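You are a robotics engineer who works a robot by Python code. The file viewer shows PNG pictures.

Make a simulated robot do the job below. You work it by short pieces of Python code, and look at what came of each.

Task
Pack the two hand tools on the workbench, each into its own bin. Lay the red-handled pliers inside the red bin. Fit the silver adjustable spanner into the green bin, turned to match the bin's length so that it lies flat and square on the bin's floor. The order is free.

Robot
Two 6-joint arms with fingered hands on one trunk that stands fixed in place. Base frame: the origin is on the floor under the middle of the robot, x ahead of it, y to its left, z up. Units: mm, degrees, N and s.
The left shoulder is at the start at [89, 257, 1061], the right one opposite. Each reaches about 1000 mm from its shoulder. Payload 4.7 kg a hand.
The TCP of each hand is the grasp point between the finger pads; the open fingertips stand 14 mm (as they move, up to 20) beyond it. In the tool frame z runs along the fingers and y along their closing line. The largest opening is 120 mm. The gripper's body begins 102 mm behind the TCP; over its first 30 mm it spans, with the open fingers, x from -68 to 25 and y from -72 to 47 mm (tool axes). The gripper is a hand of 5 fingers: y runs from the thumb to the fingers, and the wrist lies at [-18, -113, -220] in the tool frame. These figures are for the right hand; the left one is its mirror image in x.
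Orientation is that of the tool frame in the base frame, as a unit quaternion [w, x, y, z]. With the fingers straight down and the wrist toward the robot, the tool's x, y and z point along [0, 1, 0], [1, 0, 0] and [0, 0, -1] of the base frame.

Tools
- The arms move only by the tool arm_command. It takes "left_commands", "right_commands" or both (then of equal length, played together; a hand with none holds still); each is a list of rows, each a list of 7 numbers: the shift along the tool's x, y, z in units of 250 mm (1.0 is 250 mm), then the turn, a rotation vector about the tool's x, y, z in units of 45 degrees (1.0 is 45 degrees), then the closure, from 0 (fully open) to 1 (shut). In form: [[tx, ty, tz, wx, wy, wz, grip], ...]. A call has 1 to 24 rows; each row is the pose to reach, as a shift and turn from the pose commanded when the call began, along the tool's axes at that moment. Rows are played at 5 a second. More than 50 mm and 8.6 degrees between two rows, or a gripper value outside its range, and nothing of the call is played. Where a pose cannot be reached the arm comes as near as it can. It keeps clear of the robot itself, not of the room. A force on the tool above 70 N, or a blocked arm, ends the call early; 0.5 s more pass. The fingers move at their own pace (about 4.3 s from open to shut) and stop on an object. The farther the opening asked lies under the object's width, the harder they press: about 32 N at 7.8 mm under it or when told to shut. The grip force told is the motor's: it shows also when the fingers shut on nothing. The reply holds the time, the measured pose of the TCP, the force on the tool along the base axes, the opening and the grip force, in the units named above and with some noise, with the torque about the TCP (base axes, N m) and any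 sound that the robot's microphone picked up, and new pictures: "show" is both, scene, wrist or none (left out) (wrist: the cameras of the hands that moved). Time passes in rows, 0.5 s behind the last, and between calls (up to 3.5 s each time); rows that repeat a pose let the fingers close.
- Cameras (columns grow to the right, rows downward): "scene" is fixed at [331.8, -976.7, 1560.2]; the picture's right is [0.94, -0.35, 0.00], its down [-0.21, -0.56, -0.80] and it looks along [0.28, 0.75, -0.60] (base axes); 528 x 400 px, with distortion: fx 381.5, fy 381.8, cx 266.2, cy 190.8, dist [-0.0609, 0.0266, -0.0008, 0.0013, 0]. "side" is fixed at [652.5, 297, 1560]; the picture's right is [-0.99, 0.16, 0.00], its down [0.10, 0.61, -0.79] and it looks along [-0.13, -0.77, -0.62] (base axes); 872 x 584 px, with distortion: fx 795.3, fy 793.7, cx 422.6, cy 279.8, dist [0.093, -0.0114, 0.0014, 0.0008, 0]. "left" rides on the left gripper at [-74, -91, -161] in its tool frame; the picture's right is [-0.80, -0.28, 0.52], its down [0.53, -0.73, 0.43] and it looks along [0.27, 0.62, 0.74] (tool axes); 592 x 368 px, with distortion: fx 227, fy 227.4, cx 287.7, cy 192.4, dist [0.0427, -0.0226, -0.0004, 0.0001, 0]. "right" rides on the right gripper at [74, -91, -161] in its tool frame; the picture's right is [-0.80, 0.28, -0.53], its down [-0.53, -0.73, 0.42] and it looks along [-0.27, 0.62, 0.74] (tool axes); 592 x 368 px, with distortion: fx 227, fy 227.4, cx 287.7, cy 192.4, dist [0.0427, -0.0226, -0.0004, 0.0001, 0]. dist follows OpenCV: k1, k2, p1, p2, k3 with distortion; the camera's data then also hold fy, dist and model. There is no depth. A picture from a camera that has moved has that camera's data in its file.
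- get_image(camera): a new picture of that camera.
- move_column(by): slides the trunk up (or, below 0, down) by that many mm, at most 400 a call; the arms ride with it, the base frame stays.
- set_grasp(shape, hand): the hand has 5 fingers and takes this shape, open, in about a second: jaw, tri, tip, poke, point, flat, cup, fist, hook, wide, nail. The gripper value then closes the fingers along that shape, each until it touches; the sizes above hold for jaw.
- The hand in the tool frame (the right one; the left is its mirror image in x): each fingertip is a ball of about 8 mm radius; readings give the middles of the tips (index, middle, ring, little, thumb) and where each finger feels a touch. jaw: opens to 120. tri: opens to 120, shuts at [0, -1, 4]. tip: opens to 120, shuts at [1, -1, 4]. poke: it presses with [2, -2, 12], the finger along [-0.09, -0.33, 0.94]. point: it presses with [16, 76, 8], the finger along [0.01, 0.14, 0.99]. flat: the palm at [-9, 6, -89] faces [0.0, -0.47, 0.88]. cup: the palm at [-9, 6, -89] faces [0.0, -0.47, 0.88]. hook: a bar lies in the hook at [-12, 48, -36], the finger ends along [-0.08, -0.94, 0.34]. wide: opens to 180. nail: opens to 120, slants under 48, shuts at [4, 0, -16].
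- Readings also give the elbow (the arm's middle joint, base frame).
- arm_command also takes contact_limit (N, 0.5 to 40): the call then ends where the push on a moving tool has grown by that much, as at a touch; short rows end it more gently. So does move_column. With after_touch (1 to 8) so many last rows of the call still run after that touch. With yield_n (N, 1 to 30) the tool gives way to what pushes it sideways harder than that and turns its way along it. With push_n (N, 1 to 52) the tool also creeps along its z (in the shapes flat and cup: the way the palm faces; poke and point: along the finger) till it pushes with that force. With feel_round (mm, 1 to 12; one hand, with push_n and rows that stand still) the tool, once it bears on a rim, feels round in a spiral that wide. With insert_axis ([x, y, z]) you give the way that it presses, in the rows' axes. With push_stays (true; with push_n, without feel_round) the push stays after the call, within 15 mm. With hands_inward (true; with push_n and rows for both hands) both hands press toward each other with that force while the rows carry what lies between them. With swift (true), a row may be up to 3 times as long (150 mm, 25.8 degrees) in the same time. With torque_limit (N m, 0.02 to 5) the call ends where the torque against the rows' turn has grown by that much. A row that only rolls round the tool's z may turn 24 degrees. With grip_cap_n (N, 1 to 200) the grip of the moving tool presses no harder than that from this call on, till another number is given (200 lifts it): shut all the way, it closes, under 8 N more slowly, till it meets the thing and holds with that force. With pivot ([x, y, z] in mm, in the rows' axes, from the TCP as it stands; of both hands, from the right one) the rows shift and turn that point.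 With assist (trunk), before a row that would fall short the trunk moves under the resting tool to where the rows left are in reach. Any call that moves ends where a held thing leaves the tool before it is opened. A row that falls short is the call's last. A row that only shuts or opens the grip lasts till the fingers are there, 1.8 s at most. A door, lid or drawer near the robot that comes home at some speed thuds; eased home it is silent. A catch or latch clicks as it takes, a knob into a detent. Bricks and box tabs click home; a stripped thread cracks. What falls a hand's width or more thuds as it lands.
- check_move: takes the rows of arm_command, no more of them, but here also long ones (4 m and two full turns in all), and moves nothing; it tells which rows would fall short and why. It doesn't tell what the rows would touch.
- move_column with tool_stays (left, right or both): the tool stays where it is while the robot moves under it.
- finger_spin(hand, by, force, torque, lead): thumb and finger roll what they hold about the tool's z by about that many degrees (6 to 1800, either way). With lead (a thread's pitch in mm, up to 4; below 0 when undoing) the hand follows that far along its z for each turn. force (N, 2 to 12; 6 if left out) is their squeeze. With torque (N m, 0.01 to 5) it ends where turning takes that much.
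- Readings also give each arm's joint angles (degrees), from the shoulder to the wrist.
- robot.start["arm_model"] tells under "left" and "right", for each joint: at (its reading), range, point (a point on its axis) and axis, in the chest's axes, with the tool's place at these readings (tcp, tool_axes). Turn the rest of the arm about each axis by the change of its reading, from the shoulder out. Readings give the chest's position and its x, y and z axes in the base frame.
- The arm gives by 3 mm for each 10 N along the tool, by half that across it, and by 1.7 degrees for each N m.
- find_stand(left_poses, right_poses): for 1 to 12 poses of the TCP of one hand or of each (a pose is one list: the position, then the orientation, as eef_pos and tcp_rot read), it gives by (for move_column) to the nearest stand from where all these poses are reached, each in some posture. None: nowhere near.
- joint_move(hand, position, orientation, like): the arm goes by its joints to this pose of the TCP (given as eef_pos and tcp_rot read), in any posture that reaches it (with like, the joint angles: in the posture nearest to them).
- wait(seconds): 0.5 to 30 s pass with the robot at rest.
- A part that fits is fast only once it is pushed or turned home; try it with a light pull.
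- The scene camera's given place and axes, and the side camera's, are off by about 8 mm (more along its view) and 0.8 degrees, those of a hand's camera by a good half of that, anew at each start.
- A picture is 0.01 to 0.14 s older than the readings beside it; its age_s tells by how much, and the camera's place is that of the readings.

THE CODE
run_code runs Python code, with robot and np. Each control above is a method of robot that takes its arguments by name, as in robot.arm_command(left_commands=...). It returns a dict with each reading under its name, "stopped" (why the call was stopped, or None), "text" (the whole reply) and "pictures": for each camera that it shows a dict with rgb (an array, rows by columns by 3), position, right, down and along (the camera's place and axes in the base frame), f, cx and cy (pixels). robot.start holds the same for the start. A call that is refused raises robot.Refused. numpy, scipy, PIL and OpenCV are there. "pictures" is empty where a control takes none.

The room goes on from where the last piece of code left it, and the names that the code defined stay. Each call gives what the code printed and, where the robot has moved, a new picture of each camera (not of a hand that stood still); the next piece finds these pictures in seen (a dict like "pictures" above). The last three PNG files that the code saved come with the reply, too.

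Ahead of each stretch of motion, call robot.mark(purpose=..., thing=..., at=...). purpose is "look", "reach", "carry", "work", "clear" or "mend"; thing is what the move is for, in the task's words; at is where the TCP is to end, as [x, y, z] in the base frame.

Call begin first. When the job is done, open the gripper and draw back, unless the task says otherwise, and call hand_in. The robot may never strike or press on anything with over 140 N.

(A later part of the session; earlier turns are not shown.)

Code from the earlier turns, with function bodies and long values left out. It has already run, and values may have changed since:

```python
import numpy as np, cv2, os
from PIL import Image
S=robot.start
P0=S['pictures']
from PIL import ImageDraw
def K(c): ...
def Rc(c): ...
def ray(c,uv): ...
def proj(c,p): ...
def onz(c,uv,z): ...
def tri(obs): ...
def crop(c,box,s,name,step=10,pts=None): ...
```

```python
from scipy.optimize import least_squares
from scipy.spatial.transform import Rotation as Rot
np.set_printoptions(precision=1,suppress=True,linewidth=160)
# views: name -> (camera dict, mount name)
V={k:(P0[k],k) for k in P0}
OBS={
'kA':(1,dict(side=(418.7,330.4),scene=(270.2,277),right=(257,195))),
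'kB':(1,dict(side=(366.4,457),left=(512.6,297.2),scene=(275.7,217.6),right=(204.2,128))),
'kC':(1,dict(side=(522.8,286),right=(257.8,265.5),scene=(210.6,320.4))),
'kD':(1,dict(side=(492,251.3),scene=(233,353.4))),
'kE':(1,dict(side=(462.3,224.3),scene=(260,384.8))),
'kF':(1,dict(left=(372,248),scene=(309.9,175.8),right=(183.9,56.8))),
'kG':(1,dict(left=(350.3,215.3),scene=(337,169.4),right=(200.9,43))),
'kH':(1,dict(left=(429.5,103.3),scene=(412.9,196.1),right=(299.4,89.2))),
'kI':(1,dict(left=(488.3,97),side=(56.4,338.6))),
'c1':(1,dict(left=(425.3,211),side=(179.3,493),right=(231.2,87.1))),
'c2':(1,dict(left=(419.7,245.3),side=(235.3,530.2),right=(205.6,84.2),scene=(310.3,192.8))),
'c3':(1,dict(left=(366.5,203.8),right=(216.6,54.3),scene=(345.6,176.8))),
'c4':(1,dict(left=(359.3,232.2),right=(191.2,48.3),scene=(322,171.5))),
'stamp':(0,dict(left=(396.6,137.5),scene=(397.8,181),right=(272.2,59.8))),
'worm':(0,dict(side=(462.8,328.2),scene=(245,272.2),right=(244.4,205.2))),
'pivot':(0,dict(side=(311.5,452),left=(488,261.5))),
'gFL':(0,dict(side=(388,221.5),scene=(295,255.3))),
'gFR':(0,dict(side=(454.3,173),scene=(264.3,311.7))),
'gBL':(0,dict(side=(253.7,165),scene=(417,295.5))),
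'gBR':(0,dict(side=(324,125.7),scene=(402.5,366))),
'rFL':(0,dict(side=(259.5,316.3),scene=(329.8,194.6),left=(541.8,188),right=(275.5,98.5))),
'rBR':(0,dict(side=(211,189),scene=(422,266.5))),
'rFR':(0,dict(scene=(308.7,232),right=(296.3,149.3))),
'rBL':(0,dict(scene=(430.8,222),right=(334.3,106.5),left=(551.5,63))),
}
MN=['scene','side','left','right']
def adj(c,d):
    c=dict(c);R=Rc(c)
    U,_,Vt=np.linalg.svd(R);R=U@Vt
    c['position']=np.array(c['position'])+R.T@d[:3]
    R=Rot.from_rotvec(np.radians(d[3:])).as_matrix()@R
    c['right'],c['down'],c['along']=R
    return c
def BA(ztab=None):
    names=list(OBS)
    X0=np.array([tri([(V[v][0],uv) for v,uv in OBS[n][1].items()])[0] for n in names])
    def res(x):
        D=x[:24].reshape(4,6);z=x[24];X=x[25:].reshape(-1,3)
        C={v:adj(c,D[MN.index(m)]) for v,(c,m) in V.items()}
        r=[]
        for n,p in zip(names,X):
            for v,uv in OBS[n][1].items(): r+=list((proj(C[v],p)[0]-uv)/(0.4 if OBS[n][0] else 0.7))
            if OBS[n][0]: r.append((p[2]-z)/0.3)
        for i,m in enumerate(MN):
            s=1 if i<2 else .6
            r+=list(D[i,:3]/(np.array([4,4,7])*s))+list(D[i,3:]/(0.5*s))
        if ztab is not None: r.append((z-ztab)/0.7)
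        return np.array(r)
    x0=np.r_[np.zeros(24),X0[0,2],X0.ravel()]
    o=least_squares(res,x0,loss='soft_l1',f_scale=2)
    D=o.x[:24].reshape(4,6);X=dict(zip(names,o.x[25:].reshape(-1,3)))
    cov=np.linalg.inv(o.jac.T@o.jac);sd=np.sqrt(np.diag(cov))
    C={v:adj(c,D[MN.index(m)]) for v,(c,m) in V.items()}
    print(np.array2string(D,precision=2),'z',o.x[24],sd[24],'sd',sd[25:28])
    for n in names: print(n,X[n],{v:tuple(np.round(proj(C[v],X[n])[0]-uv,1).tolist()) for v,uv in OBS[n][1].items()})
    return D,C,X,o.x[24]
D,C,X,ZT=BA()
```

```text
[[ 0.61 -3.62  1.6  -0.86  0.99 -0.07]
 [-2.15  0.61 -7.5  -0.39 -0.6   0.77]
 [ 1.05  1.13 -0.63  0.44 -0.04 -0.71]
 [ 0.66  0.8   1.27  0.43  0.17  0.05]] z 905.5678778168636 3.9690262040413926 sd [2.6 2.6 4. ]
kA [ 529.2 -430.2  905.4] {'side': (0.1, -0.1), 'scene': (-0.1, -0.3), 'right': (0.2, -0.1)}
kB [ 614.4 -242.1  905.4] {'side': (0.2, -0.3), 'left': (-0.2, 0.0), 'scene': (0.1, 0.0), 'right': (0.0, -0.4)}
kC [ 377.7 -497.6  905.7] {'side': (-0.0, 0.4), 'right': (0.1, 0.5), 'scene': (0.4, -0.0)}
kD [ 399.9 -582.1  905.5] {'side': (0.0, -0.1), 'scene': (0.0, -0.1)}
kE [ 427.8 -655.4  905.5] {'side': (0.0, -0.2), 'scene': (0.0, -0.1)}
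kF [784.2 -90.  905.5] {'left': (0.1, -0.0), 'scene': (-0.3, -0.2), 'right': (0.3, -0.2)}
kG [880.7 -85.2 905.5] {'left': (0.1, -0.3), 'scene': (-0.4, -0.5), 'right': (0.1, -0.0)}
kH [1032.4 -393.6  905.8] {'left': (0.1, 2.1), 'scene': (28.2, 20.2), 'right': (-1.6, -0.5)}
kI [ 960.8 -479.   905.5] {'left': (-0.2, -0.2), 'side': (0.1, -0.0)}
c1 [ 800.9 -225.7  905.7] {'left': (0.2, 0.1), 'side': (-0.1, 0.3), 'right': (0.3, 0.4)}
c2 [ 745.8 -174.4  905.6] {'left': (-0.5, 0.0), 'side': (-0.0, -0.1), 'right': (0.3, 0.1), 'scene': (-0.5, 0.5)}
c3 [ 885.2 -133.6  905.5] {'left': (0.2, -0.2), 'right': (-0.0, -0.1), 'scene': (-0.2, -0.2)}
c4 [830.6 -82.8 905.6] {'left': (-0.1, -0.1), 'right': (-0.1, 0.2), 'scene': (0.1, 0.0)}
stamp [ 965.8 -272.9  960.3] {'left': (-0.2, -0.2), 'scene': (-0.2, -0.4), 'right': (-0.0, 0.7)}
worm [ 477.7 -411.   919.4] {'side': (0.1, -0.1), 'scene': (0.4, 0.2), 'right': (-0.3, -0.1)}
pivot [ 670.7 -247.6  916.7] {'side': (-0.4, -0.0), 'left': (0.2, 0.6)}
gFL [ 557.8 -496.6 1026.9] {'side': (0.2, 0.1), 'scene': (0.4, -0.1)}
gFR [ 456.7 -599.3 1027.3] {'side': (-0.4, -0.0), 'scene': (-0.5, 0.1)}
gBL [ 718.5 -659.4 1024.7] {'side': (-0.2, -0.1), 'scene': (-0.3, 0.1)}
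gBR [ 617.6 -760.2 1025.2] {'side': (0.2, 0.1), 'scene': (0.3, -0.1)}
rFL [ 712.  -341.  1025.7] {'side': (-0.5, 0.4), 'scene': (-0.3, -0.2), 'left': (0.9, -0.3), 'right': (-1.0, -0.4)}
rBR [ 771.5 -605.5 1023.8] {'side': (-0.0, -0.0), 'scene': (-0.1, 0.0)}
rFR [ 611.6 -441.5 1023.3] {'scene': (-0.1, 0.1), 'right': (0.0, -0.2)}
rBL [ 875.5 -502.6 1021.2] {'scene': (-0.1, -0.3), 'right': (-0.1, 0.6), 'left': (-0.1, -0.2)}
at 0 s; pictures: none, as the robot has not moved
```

```python
del OBS['kH']
D,C,X,ZT=BA()
def top(c,xr,yr,z,s,name=None,pts=None,step=20):
    # picture: up = +x, left = +y
    xs=np.arange(xr[1],xr[0],-1/s);ys=np.arange(yr[1],yr[0],-1/s)
    G=np.stack(np.meshgrid(xs,ys,indexing='ij'),-1);G=np.concatenate([G,np.full(G.shape[:2]+(1,),z)],-1)
    uv=proj(c,G.reshape(-1,3)).reshape(G.shape[0],G.shape[1],2).astype(np.float32)
    im=Image.fromarray(cv2.remap(c['rgb'],uv[...,0],uv[...,1],cv2.INTER_CUBIC));d=ImageDraw.Draw(im)
    for x in range(int(xr[0]//step+1)*step,int(xr[1]),step):
        d.text((2,(xr[1]-x)*s-5),str(x),fill=(0,0,255))
        for y in range(int(yr[0]//step+1)*step,int(yr[1]),step):
            a,b=(yr[1]-y)*s,(xr[1]-x)*s;d.ellipse([a-1,b-1,a+1,b+1],fill=(0,0,255))
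    for y in range(int(yr[0]//step+1)*step,int(yr[1]),step): d.text(((yr[1]-y)*s-12,2),str(y),fill=(0,0,255))
    if pts is not None:
        for p in pts:
            a,b=(yr[1]-p[1])*s,(xr[1]-p[0])*s;d.ellipse([a-3,b-3,a+3,b+3],outline=(255,0,255))
    if name: im.save(name)
    return im
def hcat(ims,name):
    W=sum(i.width for i in ims);H=max(i.height for i in ims);o=Image.new('RGB',(W,H));x=0
    for i in ims:o.paste(i,(x,0));x+=i.width
    o.save(name)
def vcat(ims,name):
    W=max(i.width for i in ims);H=sum(i.height for i in ims);o=Image.new('RGB',(W,H));y=0
    for i in ims:o.paste(i,(0,y));y+=i.height
    o.save(name)
vcat([top(C[k],(420,530),(-620,-360),ZT+10,3.5) for k in ['side','scene','right']],'a.png')
hcat([top(C[k],(610,810),(-370,-200),ZT+8,3.5) for k in ['side','left']],'b.png')
top(C['side'],(330,950),(-800,-100),ZT,1.5,'c.png',step=50)
```

```text
[[-0.09 -3.77  0.04 -0.6   0.63  0.57]
 [-0.64 -0.06 -9.45 -0.31 -0.18  0.53]
 [ 0.91  1.1   0.4  -0.04 -0.03 -0.36]
 [ 0.84  0.62  3.21  0.46 -0.2   0.14]] z 901.2136782607782 4.013563135409338 sd [2.6 2.6 4. ]
kA [ 534.6 -434.7  901.1] {'side': (-0.0, -0.1), 'scene': (-0.1, -0.1), 'right': (0.1, -0.1)}
kB [ 619.7 -245.6  901.1] {'side': (0.2, -0.3), 'left': (-0.3, -0.0), 'scene': (-0.0, -0.0), 'right': (0.0, -0.2)}
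kC [ 382.3 -502.4  901.2] {'side': (0.0, 0.1), 'right': (0.1, 0.1), 'scene': (0.1, -0.0)}
kD [ 405.2 -586.8  901.2] {'side': (-0.0, -0.1), 'scene': (-0.0, -0.0)}
kE [ 433.5 -660.3  901.2] {'side': (-0.0, 0.0), 'scene': (0.0, 0.0)}
kF [790.9 -92.4 901.2] {'left': (0.1, 0.0), 'scene': (-0.1, -0.2), 'right': (0.2, -0.2)}
kG [888.3 -87.4 901.2] {'left': (0.2, -0.2), 'scene': (-0.1, -0.3), 'right': (-0.1, -0.1)}
kI [ 971.3 -487.   901.2] {'left': (-0.2, -0.0), 'side': (0.1, -0.1)}
c1 [ 808.1 -229.5  901.4] {'left': (0.3, 0.1), 'side': (-0.1, 0.4), 'right': (0.4, 0.7)}
c2 [ 752.2 -177.5  901.3] {'left': (-0.5, 0.0), 'side': (0.0, -0.0), 'right': (0.2, 0.2), 'scene': (-0.3, 0.6)}
c3 [ 893.  -136.1  901.2] {'left': (0.2, -0.1), 'right': (-0.2, -0.2), 'scene': (0.1, 0.1)}
c4 [837.7 -85.1 901.3] {'left': (-0.0, 0.0), 'right': (-0.3, 0.2), 'scene': (0.3, 0.1)}
stamp [ 972.3 -276.2  959.7] {'left': (-0.0, 0.0), 'scene': (0.0, -0.2), 'right': (0.0, 0.2)}
worm [ 482.6 -415.3  915.1] {'side': (0.1, -0.2), 'scene': (0.2, 0.2), 'right': (-0.3, -0.2)}
pivot [ 676.4 -251.3  912.4] {'side': (-0.4, -0.0), 'left': (0.2, 0.6)}
gFL [ 562.6 -500.3 1024.6] {'side': (0.3, 0.1), 'scene': (0.6, -0.1)}
gFR [ 461.3 -603.3 1024.6] {'side': (-0.3, -0.0), 'scene': (-0.3, 0.0)}
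gBL [ 724.7 -662.6 1024.1] {'side': (-0.2, -0.1), 'scene': (-0.2, 0.1)}
gBR [ 623.7 -763.9 1024.1] {'side': (0.3, 0.1), 'scene': (0.3, -0.1)}
rFL [ 717.2 -344.5 1023.7] {'side': (-0.2, 0.3), 'scene': (0.1, -0.1), 'left': (0.6, -0.3), 'right': (-1.0, -0.3)}
rBR [ 777.9 -608.4 1023.6] {'side': (0.0, 0.0), 'scene': (0.0, -0.0)}
rFR [ 615.9 -445.4 1021.6] {'scene': (-0.1, 0.1), 'right': (0.0, -0.1)}
rBL [ 880.8 -506.4 1022.5] {'scene': (0.1, -0.2), 'right': (0.1, 0.1), 'left': (0.0, 0.1)}
at 0 s; pictures: a.png, b.png, c.png
```

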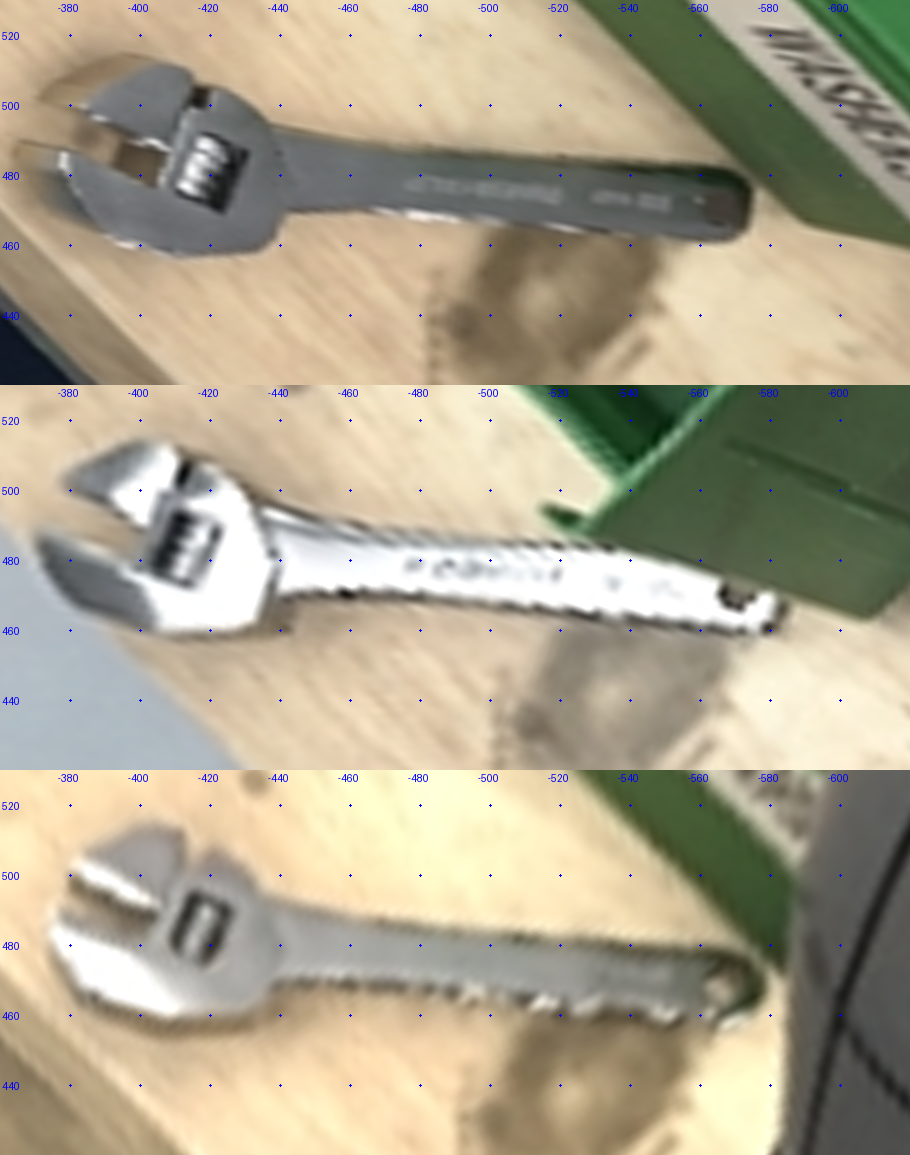

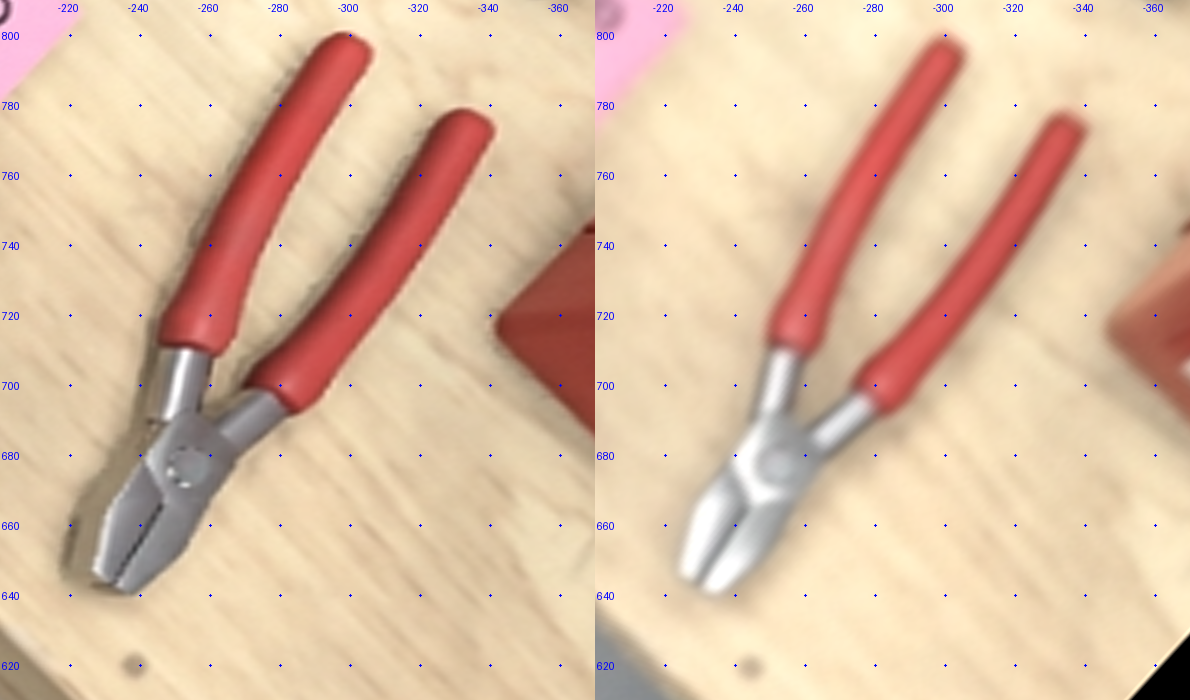

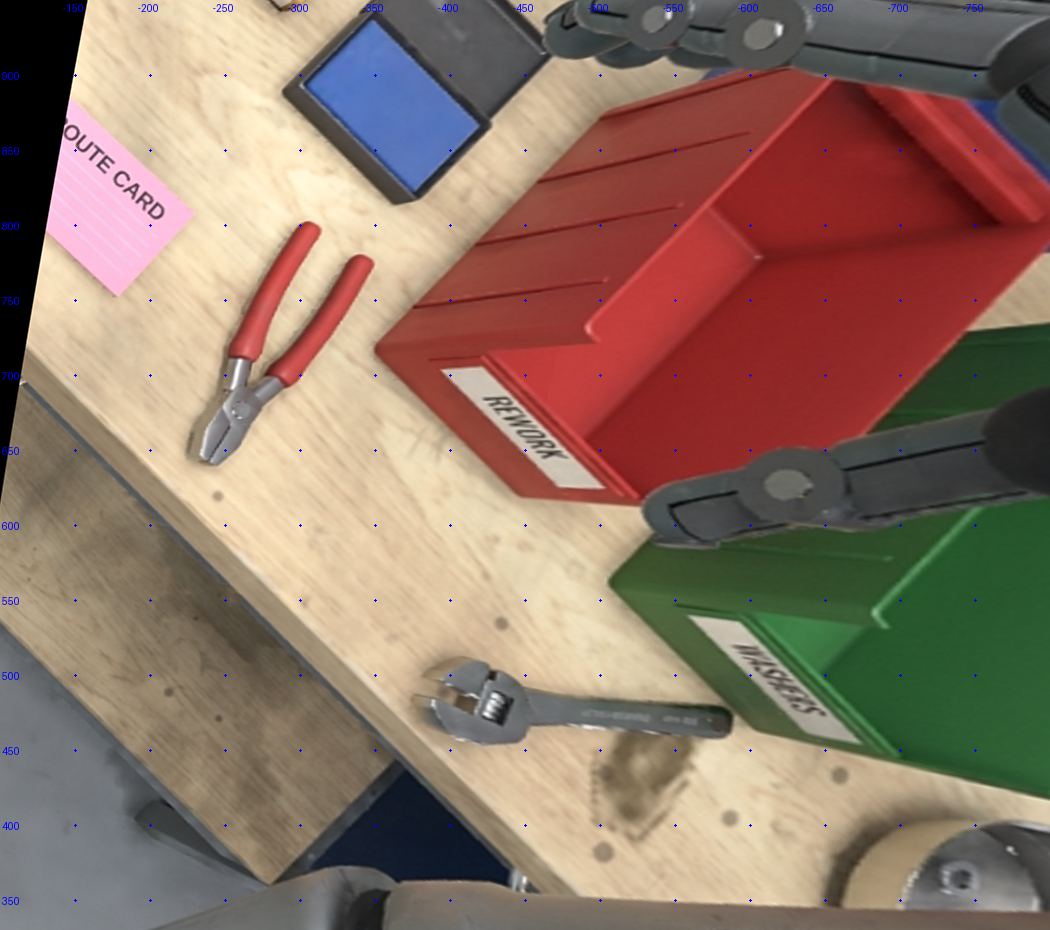

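```python
def q2R(q): return Rot.from_quat([q[1],q[2],q[3],q[0]]).as_matrix()
def R2q(R):
    q=Rot.from_matrix(R).as_quat();return [float(q[3]),float(q[0]),float(q[1]),float(q[2])]
def plane(c,o,eu,ev,ur,vr,s,name=None,step=20,pts=None):
    us=np.arange(ur[0],ur[1],1/s);vs=np.arange(vr[0],vr[1],1/s)
    Vv,Uu=np.meshgrid(vs,us,indexing='ij')
    G=np.array(o)+Uu[...,None]*np.array(eu)+Vv[...,None]*np.array(ev)
    uv=proj(c,G.reshape(-1,3)).reshape(G.shape[0],G.shape[1],2).astype(np.float32)
    im=Image.fromarray(cv2.remap(c['rgb'],uv[...,0],uv[...,1],cv2.INTER_CUBIC));d=ImageDraw.Draw(im)
    col=(0,255,255)
    for v in range(int(vr[0]//step+1)*step,int(vr[1]),step):
        d.text((2,(v-vr[0])*s-5),str(v),fill=(0,0,255))
        for u in range(int(ur[0]//step+1)*step,int(ur[1]),step):
            a,b=(u-ur[0])*s,(v-vr[0])*s;d.ellipse([a-1,b-1,a+1,b+1],fill=col)
    for u in range(int(ur[0]//step+1)*step,int(ur[1]),step): d.text(((u-ur[0])*s-10,2),str(u),fill=(0,0,255))
    if pts is not None:
        for u,v in pts:
            a,b=(u-ur[0])*s,(v-vr[0])*s;d.ellipse([a-3,b-3,a+3,b+3],outline=(255,0,255))
    if name: im.save(name)
    return im
pl=np.array(S['left_eef_pos']);Rl=q2R(S['left_tcp_rot'])
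pr=np.array(S['right_eef_pos']);Rr=q2R(S['right_tcp_rot'])
hcat([plane(C['side'],pl-Rl[:,0]*3,Rl[:,1],Rl[:,2],(-160,110),(-260,30),2.5),plane(C['scene'],pr+Rr[:,0]*3,Rr[:,1],Rr[:,2],(-160,110),(-260,30),2.5)],'a.png')
crop(P0['side'],(20,0,440,360),3,'b.png',step=20,pts=proj(C['side'],pl+np.array(S['left_fingertips'])@Rl.T))
crop(P0['scene'],(0,0,330,220),4,'c.png',step=20,pts=np.r_[proj(C['scene'],pl+np.array(S['left_fingertips'])@Rl.T),proj(C['scene'],pr+np.array(S['right_fingertips']+[[74,-91,-161]])@Rr.T)])
def Rdown(yaw,tilt=0):
    a=np.radians(yaw);y=np.array([np.cos(a),np.sin(a),0]);z=np.array([0,0,-1.]);x=np.cross(y,z)
    return np.c_[x,y,z]@Rot.from_euler('x',tilt,degrees=True).as_matrix()
poses=[[480,-455,914]+R2q(Rdown(-4)),[580,-605,918]+R2q(Rdown(45)),[710,-272,914]+R2q(Rdown(58.6)),[750,-460,918]+R2q(Rdown(45))]
for p in poses: print(robot.find_stand(right_poses=[p])['text'])
print(robot.find_stand(right_poses=poses)['text'])
```

```text
by: 0.0
by: 100.0
by: 0.0
by: 100.0
by: 100.0
at 0 s; pictures: scene, side, a.png, b.png, c.png
```

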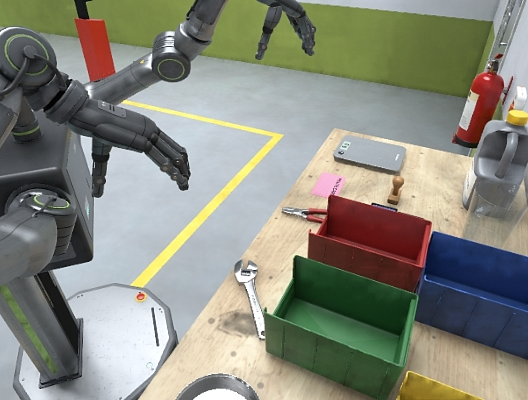

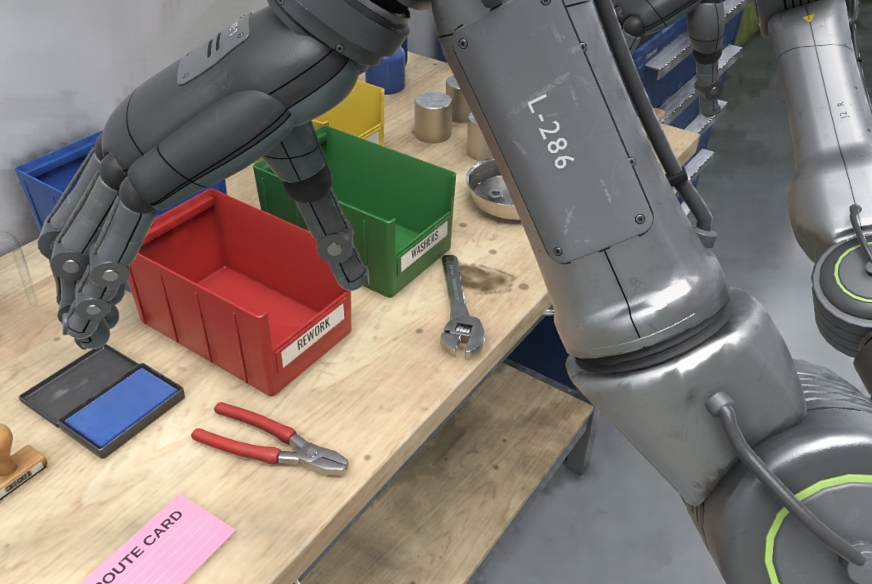

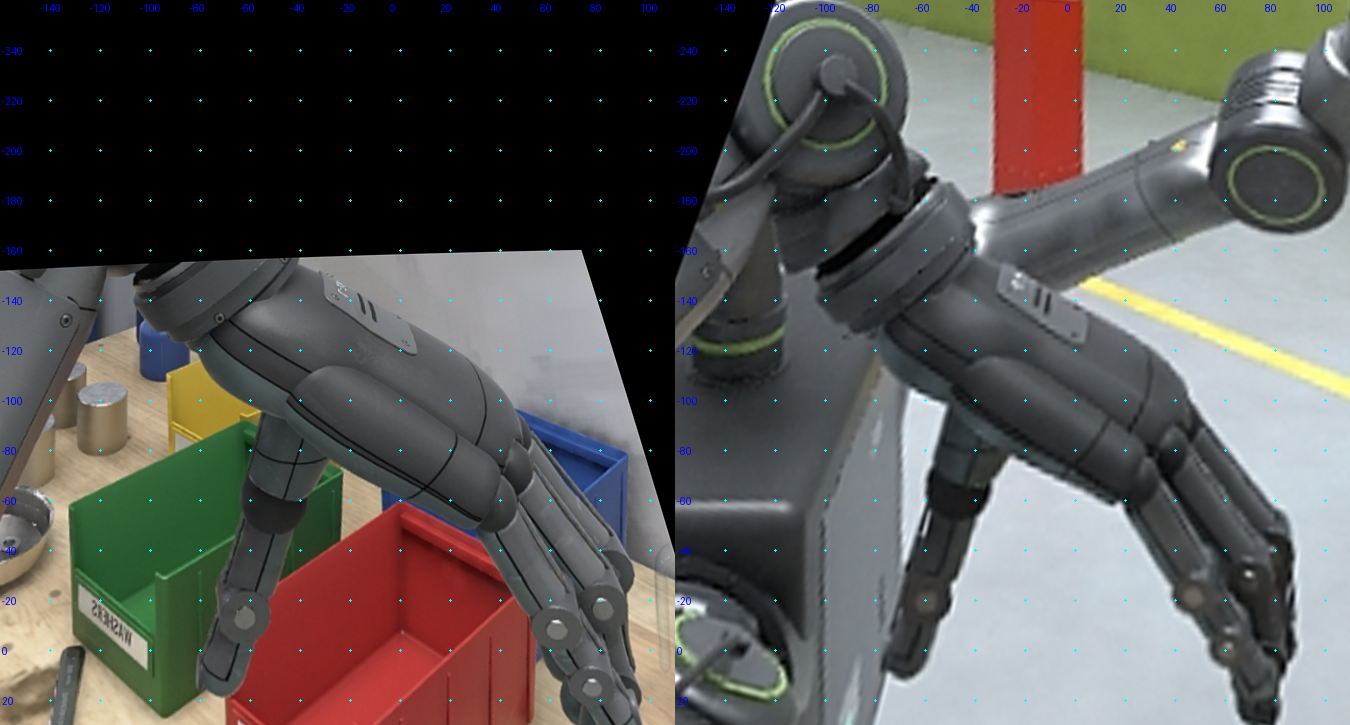

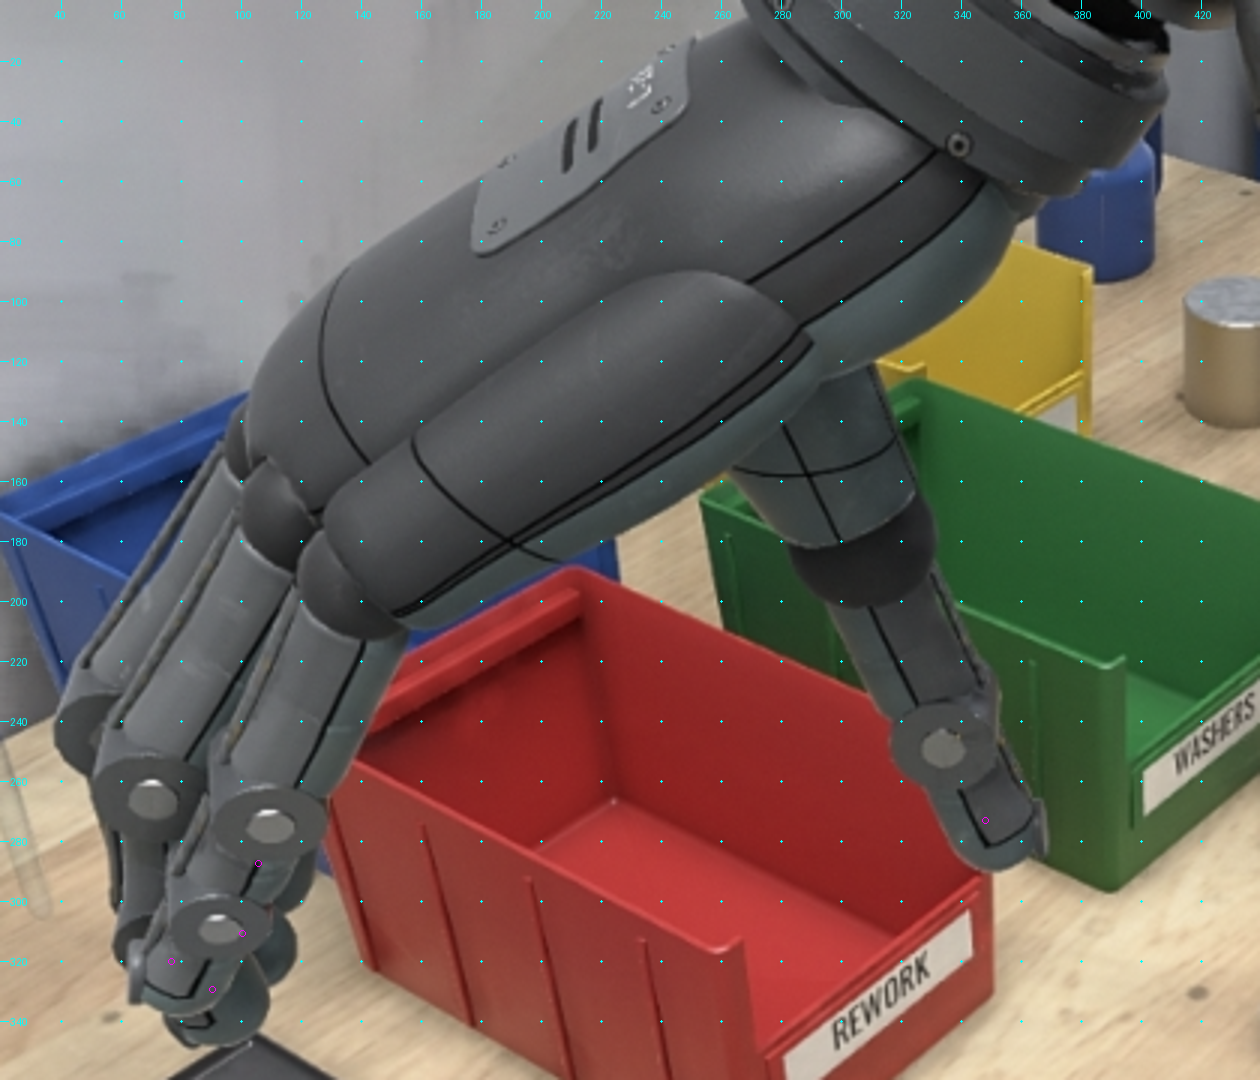

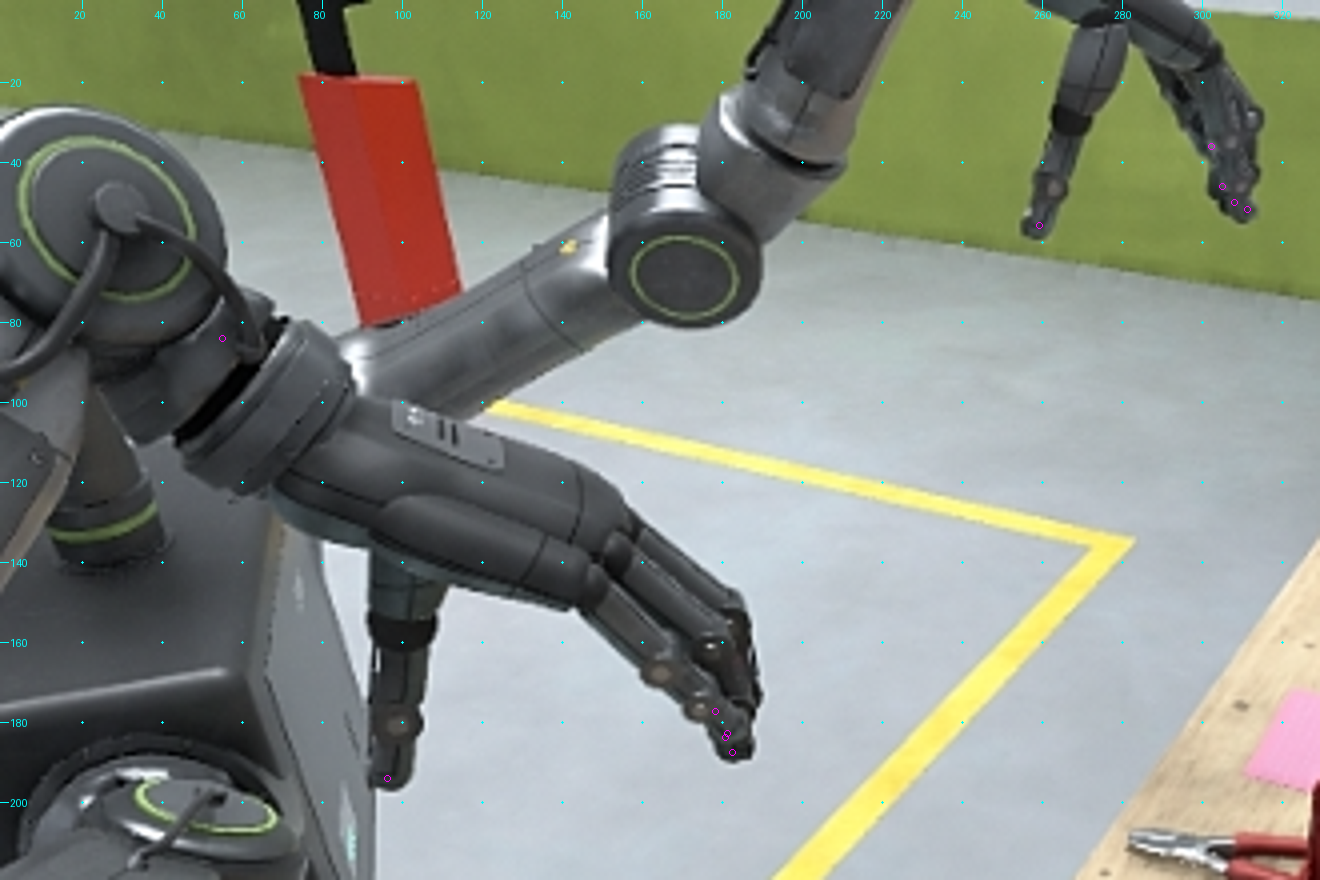

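```python
AM=S['arm_model']
CH0=np.array(S['chest position']);CA=np.array(S['chest axes']).T
def fk(q,hand='right',dz=0):
    m=AM[hand];R=np.eye(3);t=np.zeros(3);pts=[]
    for i in range(7):
        p=np.array(m['point'][i]);a=np.array(m['axis'][i]);pts.append(R@p+t)
        if np.linalg.norm(a)<.5: continue
        Ri=Rot.from_rotvec(a/np.linalg.norm(a)*np.radians(q[i]-m['at'][i])).as_matrix()
        t=R@(p-Ri@p)+t;R=R@Ri
    o=CH0+[0,0,dz]
    return CA@(R@m['tcp']+t)+o,CA@R@np.array(m['tool_axes']).T,np.array(pts)@CA.T+o
def ik(p,R,q0,hand='right',dz=0):
    idx=[0,1,3,4,5,6]
    def f(x):
        q=np.zeros(7);q[idx]=x;a,b,_=fk(q,hand,dz)
        return np.r_[a-p,300*Rot.from_matrix(b@R.T).as_rotvec()]
    o=least_squares(f,np.array(q0,float)[idx]);q=np.zeros(7);q[idx]=o.x
    return q,np.linalg.norm(o.fun)
print(fk(S['right_joint angles'])[0],fk(S['left_joint angles'],'left')[0])
W=[([305,-412,1194],0),([470,-450,1060],-4),([480,-455,914],-4),([470,-450,1070],-4),([580,-610,1070],45),([580,-610,918],45),([580,-610,1070],45),([710,-272,1070],58.6),([710,-272,914],58.6),([710,-272,1070],58.6),([748,-470,1070],45),([748,-470,918],45)]
for dz in [100,150,200,250,300]:
    print('dz',dz);q=np.array(S['right_joint angles']);pp,yy=np.array(W[0][0])+[0,0,dz],0
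    for p,y in W[1:]:
        for s in np.linspace(0,1,5)[1:]:
            q,e=ik(pp+(np.array(p)-pp)*s,Rdown(yy+(y-yy)*s),q,dz=dz)
        pp,yy=np.array(p),y
        pts=fk(q,dz=dz)[2]
        print(p,y,q,round(e,1),'elbow',pts[3],'wrist',pts[5])
crop(P0['side'],(600,0,760,130),6,'a.png',pts=proj(C['side'],pr+np.array(S['right_fingertips'])@Rr.T))
crop(P0['right'],(220,130,400,368),4,'b.png',pts=proj(C['right'],pr+np.array(S['right_fingertips'])@Rr.T))
```

```text
[ 302.7 -408.7 1197.7] [ 702.2  -69.2 1283.8]
dz 100
[470, -450, 1060] -4 [ 15.1 110.    0.  132.9  84.8 -64.   56. ] 1.1 elbow [ 102.2 -665.4 1283.3] wrist [ 356.7 -459.1 1280.4]
[480, -455, 914] -4 [-32.5 138.7   0.  134.   24.4 -25.8 116.7] 0.0 elbow [ 206.  -562.9 1403. ] wrist [ 365.7 -464.9 1134.3]
[470, -450, 1070] -4 [ 16.8 110.    0.  132.2  86.4 -65.2  55.1] 1.0 elbow [ 102.  -665.1 1284.2] wrist [ 356.6 -459.1 1290.4]
[580, -610, 1070] 45 [ 39.4  78.4   0.   77.3 100.1 -96.7 -37. ] 0.0 elbow [ 240.4 -663.6 1111.8] wrist [ 512.4 -702.8 1290.2]
[580, -610, 918] 45 [ 23.1  73.3   0.   81.8  97.7 -82.9 -43.2] 0.0 elbow [ 202.6 -665.8 1038.2] wrist [ 512.4 -702.8 1138.2]
[580, -610, 1070] 45 [ 39.4  78.4   0.   77.3 100.1 -96.7 -37. ] 0.0 elbow [ 240.4 -663.6 1111.8] wrist [ 512.4 -702.8 1290.2]
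[710, -272, 1070] 58.6 [  63.6   35.5    0.    84.3   68.7 -112.1  -21.2] 0.0 elbow [ 468.1 -435.7 1035.6] wrist [ 666.1 -378.1 1290.2]
[710, -272, 914] 58.6 [  48.5   30.5    0.    88.2   61.6 -103.6  -29.3] 0.0 elbow [ 419.9 -432.6  925.1] wrist [ 666.1 -378.1 1134.2]
[710, -272, 1070] 58.6 [  63.6   35.5    0.    84.3   68.7 -112.1  -21.2] 0.0 elbow [ 468.1 -435.7 1035.6] wrist [ 666.1 -378.1 1290.2]
[748, -470, 1070] 45 [  63.9   50.4    0.    62.9   68.4 -104.5  -35. ] 0.0 elbow [ 425.9 -524.  1087.5] wrist [ 680.4 -562.8 1290.2]
[748, -470, 918] 45 [ 49.2  46.7   0.   67.7  67.6 -93.8 -39. ] 0.0 elbow [ 390.2 -529.7  989.9] wrist [ 680.4 -562.8 1138.2]
dz 150
[470, -450, 1060] -4 [ 11.9 102.1   0.  135.9  75.8 -67.6  58.6] 0.0 elbow [ 114.8 -681.9 1275.7] wrist [ 355.7 -460.  1280.2]
[480, -455, 914] -4 [  4.9  71.7   0.  135.6  52.4 -81.7  48.4] 0.0 elbow [ 125.9 -670.9 1048.1] wrist [ 365.7 -464.9 1134.2]
[470, -450, 1070] -4 [ 11.9 104.5   0.  135.4  77.6 -65.8  58.5] 0.0 elbow [ 111.  -677.8 1293.3] wrist [ 355.7 -460.  1290.2]
[580, -610, 1070] 45 [ 32.7  77.7   0.   79.8 100.5 -91.1 -38.8] 0.0 elbow [ 223.4 -667.9 1140. ] wrist [ 512.4 -702.8 1290.2]
[580, -610, 918] 45 [ 20.1  69.9   0.   81.3  95.1 -80.2 -45.9] 0.0 elbow [ 197.4 -659.5 1059.3] wrist [ 512.4 -702.8 1138.2]
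[580, -610, 1070] 45 [ 32.7  77.7   0.   79.8 100.5 -91.1 -38.8] 0.0 elbow [ 223.4 -667.9 1140. ] wrist [ 512.4 -702.8 1290.2]
[710, -272, 1070] 58.6 [  58.4   34.1    0.    86.6   66.8 -109.5  -23.1] 0.0 elbow [ 454.4 -437.6 1047.4] wrist [ 666.1 -378.1 1290.2]
[710, -272, 914] 58.6 [  44.4   28.5    0.    87.5   58.9 -100.5  -33. ] 0.0 elbow [ 402.5 -426.8  945.9] wrist [ 666.1 -378.1 1134.2]
[710, -272, 1070] 58.6 [  58.4   34.1    0.    86.6   66.8 -109.5  -23.1] 0.0 elbow [ 454.4 -437.6 1047.4] wrist [ 666.1 -378.1 1290.2]
[748, -470, 1070] 45 [  58.4   49.5    0.    65.7   68.8 -101.   -35.6] 0.0 elbow [ 414.  -529.4 1102.4] wrist [ 680.4 -562.8 1290.2]
[748, -470, 918] 45 [ 45.7  44.8   0.   67.   66.5 -90.1 -41.7] 0.0 elbow [ 379.9 -525.1 1013.3] wrist [ 680.4 -562.8 1138.2]
dz 200
[470, -450, 1060] -4 [  9.8  91.5   0.  137.7  67.3 -74.1  57.9] 0.0 elbow [ 126.2 -691.3 1247. ] wrist [ 355.7 -460.  1280.2]
[480, -455, 914] -4 [  1.5  63.    0.  133.7  45.3 -82.2  42.5] 0.0 elbow [ 111.6 -647.  1036.2] wrist [ 365.7 -464.9 1134.2]
[470, -450, 1070] -4 [ 10.4  93.5   0.  137.5  69.  -72.9  58.2] 0.0 elbow [ 124.7 -690.6 1262.5] wrist [ 355.7 -460.  1290.2]
[580, -610, 1070] 45 [ 27.4  76.    0.   81.3  99.6 -86.5 -40.8] 0.0 elbow [ 211.2 -668.7 1166. ] wrist [ 512.4 -702.8 1290.2]
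[580, -610, 918] 45 [ 17.9  66.1   0.   79.7  92.2 -78.1 -49. ] 0.0 elbow [ 194.4 -649.9 1079.5] wrist [ 512.4 -702.8 1138.2]
[580, -610, 1070] 45 [ 27.4  76.    0.   81.3  99.6 -86.5 -40.8] 0.0 elbow [ 211.2 -668.7 1166. ] wrist [ 512.4 -702.8 1290.2]
[710, -272, 1070] 58.6 [  53.5   32.5    0.    87.9   64.5 -106.9  -25.7] 0.0 elbow [ 438.8 -436.7 1061.7] wrist [ 666.1 -378.1 1290.2]
[710, -272, 914] 58.6 [ 40.9  26.5   0.   85.7  56.3 -97.  -37.2] 0.0 elbow [ 385.4 -419.2  970.4] wrist [ 666.1 -378.1 1134.2]
[710, -272, 1070] 58.6 [  53.5   32.5    0.    87.9   64.5 -106.9  -25.7] 0.0 elbow [ 438.8 -436.7 1061.7] wrist [ 666.1 -378.1 1290.2]
[748, -470, 1070] 45 [ 53.6  48.3   0.   67.3  68.5 -97.5 -36.9] 0.0 elbow [ 402.  -531.2 1120.3] wrist [ 680.4 -562.8 1290.2]
[748, -470, 918] 45 [ 42.8  42.7   0.   65.   65.2 -86.4 -45. ] 0.0 elbow [ 371.2 -517.9 1039.8] wrist [ 680.4 -562.8 1138.2]
dz 250
[470, -450, 1060] -4 [-32.5 137.9   0.  136.   23.2 -27.8 117.4] 0.0 elbow [ 203.3 -567.2 1549.7] wrist [ 355.7 -459.9 1280.3]
[480, -455, 914] -4 [-68.  162.7   0.  126.5 -25.7 -46.  177.1] 0.0 elbow [ 388.5 -463.2 1461.1] wrist [ 365.7 -464.8 1134.3]
[470, -450, 1070] -4 [-29.6 136.    0.  136.1  30.2 -28.1 110.1] 0.0 elbow [ 189.4 -575.1 1548. ] wrist [ 355.7 -459.9 1290.3]
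[580, -610, 1070] 45 [ -60.3  145.9    0.    75.8  214.8  -51.2 -112. ] 0.0 elbow [ 299.4 -550.9 1487.5] wrist [ 512.4 -702.7 1290.2]
[580, -610, 918] 45 [ -84.8  156.5    0.    68.8  242.6  -54.8 -132.6] 0.0 elbow [ 373.8 -527.5 1377.9] wrist [ 512.4 -702.7 1138.2]
[580, -610, 1070] 45 [ -60.3  145.9    0.    75.8  214.8  -51.2 -112. ] 0.0 elbow [ 299.4 -550.9 1487.5] wrist [ 512.4 -702.7 1290.2]
[710, -272, 1070] 58.6 [ -58.8  185.     0.    79.1  245.   -50.6 -114.4] 0.0 elbow [ 425.4 -293.8 1495.9] wrist [ 666.1 -378.  1290.2]
[710, -272, 914] 58.6 [ -75.8  190.6    0.    72.5  259.7  -48.7 -127.7] 0.0 elbow [ 468.2 -286.9 1378.9] wrist [ 666.1 -378.  1134.2]
[710, -272, 1070] 58.6 [ -58.8  185.     0.    79.1  245.   -50.6 -114.4] 0.0 elbow [ 425.4 -293.8 1495.9] wrist [ 666.1 -378.  1290.2]
[748, -470, 1070] 45 [-72.1 170.6   0.   55.2 233.  -56.8 -99.5] 0.0 elbow [ 422.8 -419.1 1432.8] wrist [ 680.4 -562.7 1290.2]
[748, -470, 918] 45 [ -89.9  176.3    0.    46.2  246.9  -54.8 -108.4] 0.0 elbow [ 447.3 -415.1 1314.8] wrist [ 680.4 -562.7 1138.2]
dz 300
[470, -450, 1060] -4 [-46.4 147.    0.  134.5  -5.3 -32.2 148.2] 0.0 elbow [ 275.  -529.  1590.2] wrist [ 355.7 -459.9 1280.3]
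[480, -455, 914] -4 [-77.  169.4   0.  121.9 -27.5 -52.2 184.2] 0.0 elbow [ 424.2 -436.2 1455.3] wrist [ 365.7 -464.8 1134.3]
[470, -450, 1070] -4 [-43.8 145.3   0.  134.9  -0.8 -30.8 143.2] 0.0 elbow [ 260.8 -536.5 1594.3] wrist [ 355.7 -459.9 1290.3]
[580, -610, 1070] 45 [ -68.2  149.     0.    74.8 -135.5  -51.3  239.7] 0.0 elbow [ 326.5 -544.1 1508.4] wrist [ 512.4 -702.7 1290.2]
[580, -610, 918] 45 [ -92.9  160.3    0.    63.7 -110.2  -57.2  224.5] 0.0 elbow [ 387.9 -519.2 1379.4] wrist [ 512.4 -702.7 1138.2]
[580, -610, 1070] 45 [ -68.2  149.     0.    74.8 -135.5  -51.3  239.7] 0.0 elbow [ 326.5 -544.1 1508.4] wrist [ 512.4 -702.7 1290.2]
[710, -272, 1070] 58.6 [ -63.9  186.8    0.    78.3 -109.7  -49.6  240.3] 0.0 elbow [ 441.9 -290.7 1512.6] wrist [ 666.1 -378.  1290.2]
[710, -272, 914] 58.6 [-82.  192.4   0.   67.8 -97.2 -48.5 230.5] 0.0 elbow [ 474.4 -287.3 1383.9] wrist [ 666.1 -378.  1134.2]
[710, -272, 1070] 58.6 [ -63.9  186.8    0.    78.3 -109.7  -49.6  240.3] 0.0 elbow [ 441.9 -290.7 1512.6] wrist [ 666.1 -378.  1290.2]
[748, -470, 1070] 45 [ -77.3  172.3    0.    54.  -122.   -55.5  256.4] 0.0 elbow [ 433.9 -417.4 1449.8] wrist [ 680.4 -562.7 1290.2]
[748, -470, 918] 45 [ -97.5  178.4    0.    38.4 -110.1  -55.2  252.2] 0.0 elbow [ 445.1 -415.9 1312.5] wrist [ 680.4 -562.7 1138.2]
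at 0 s; pictures: a.png, b.png
```

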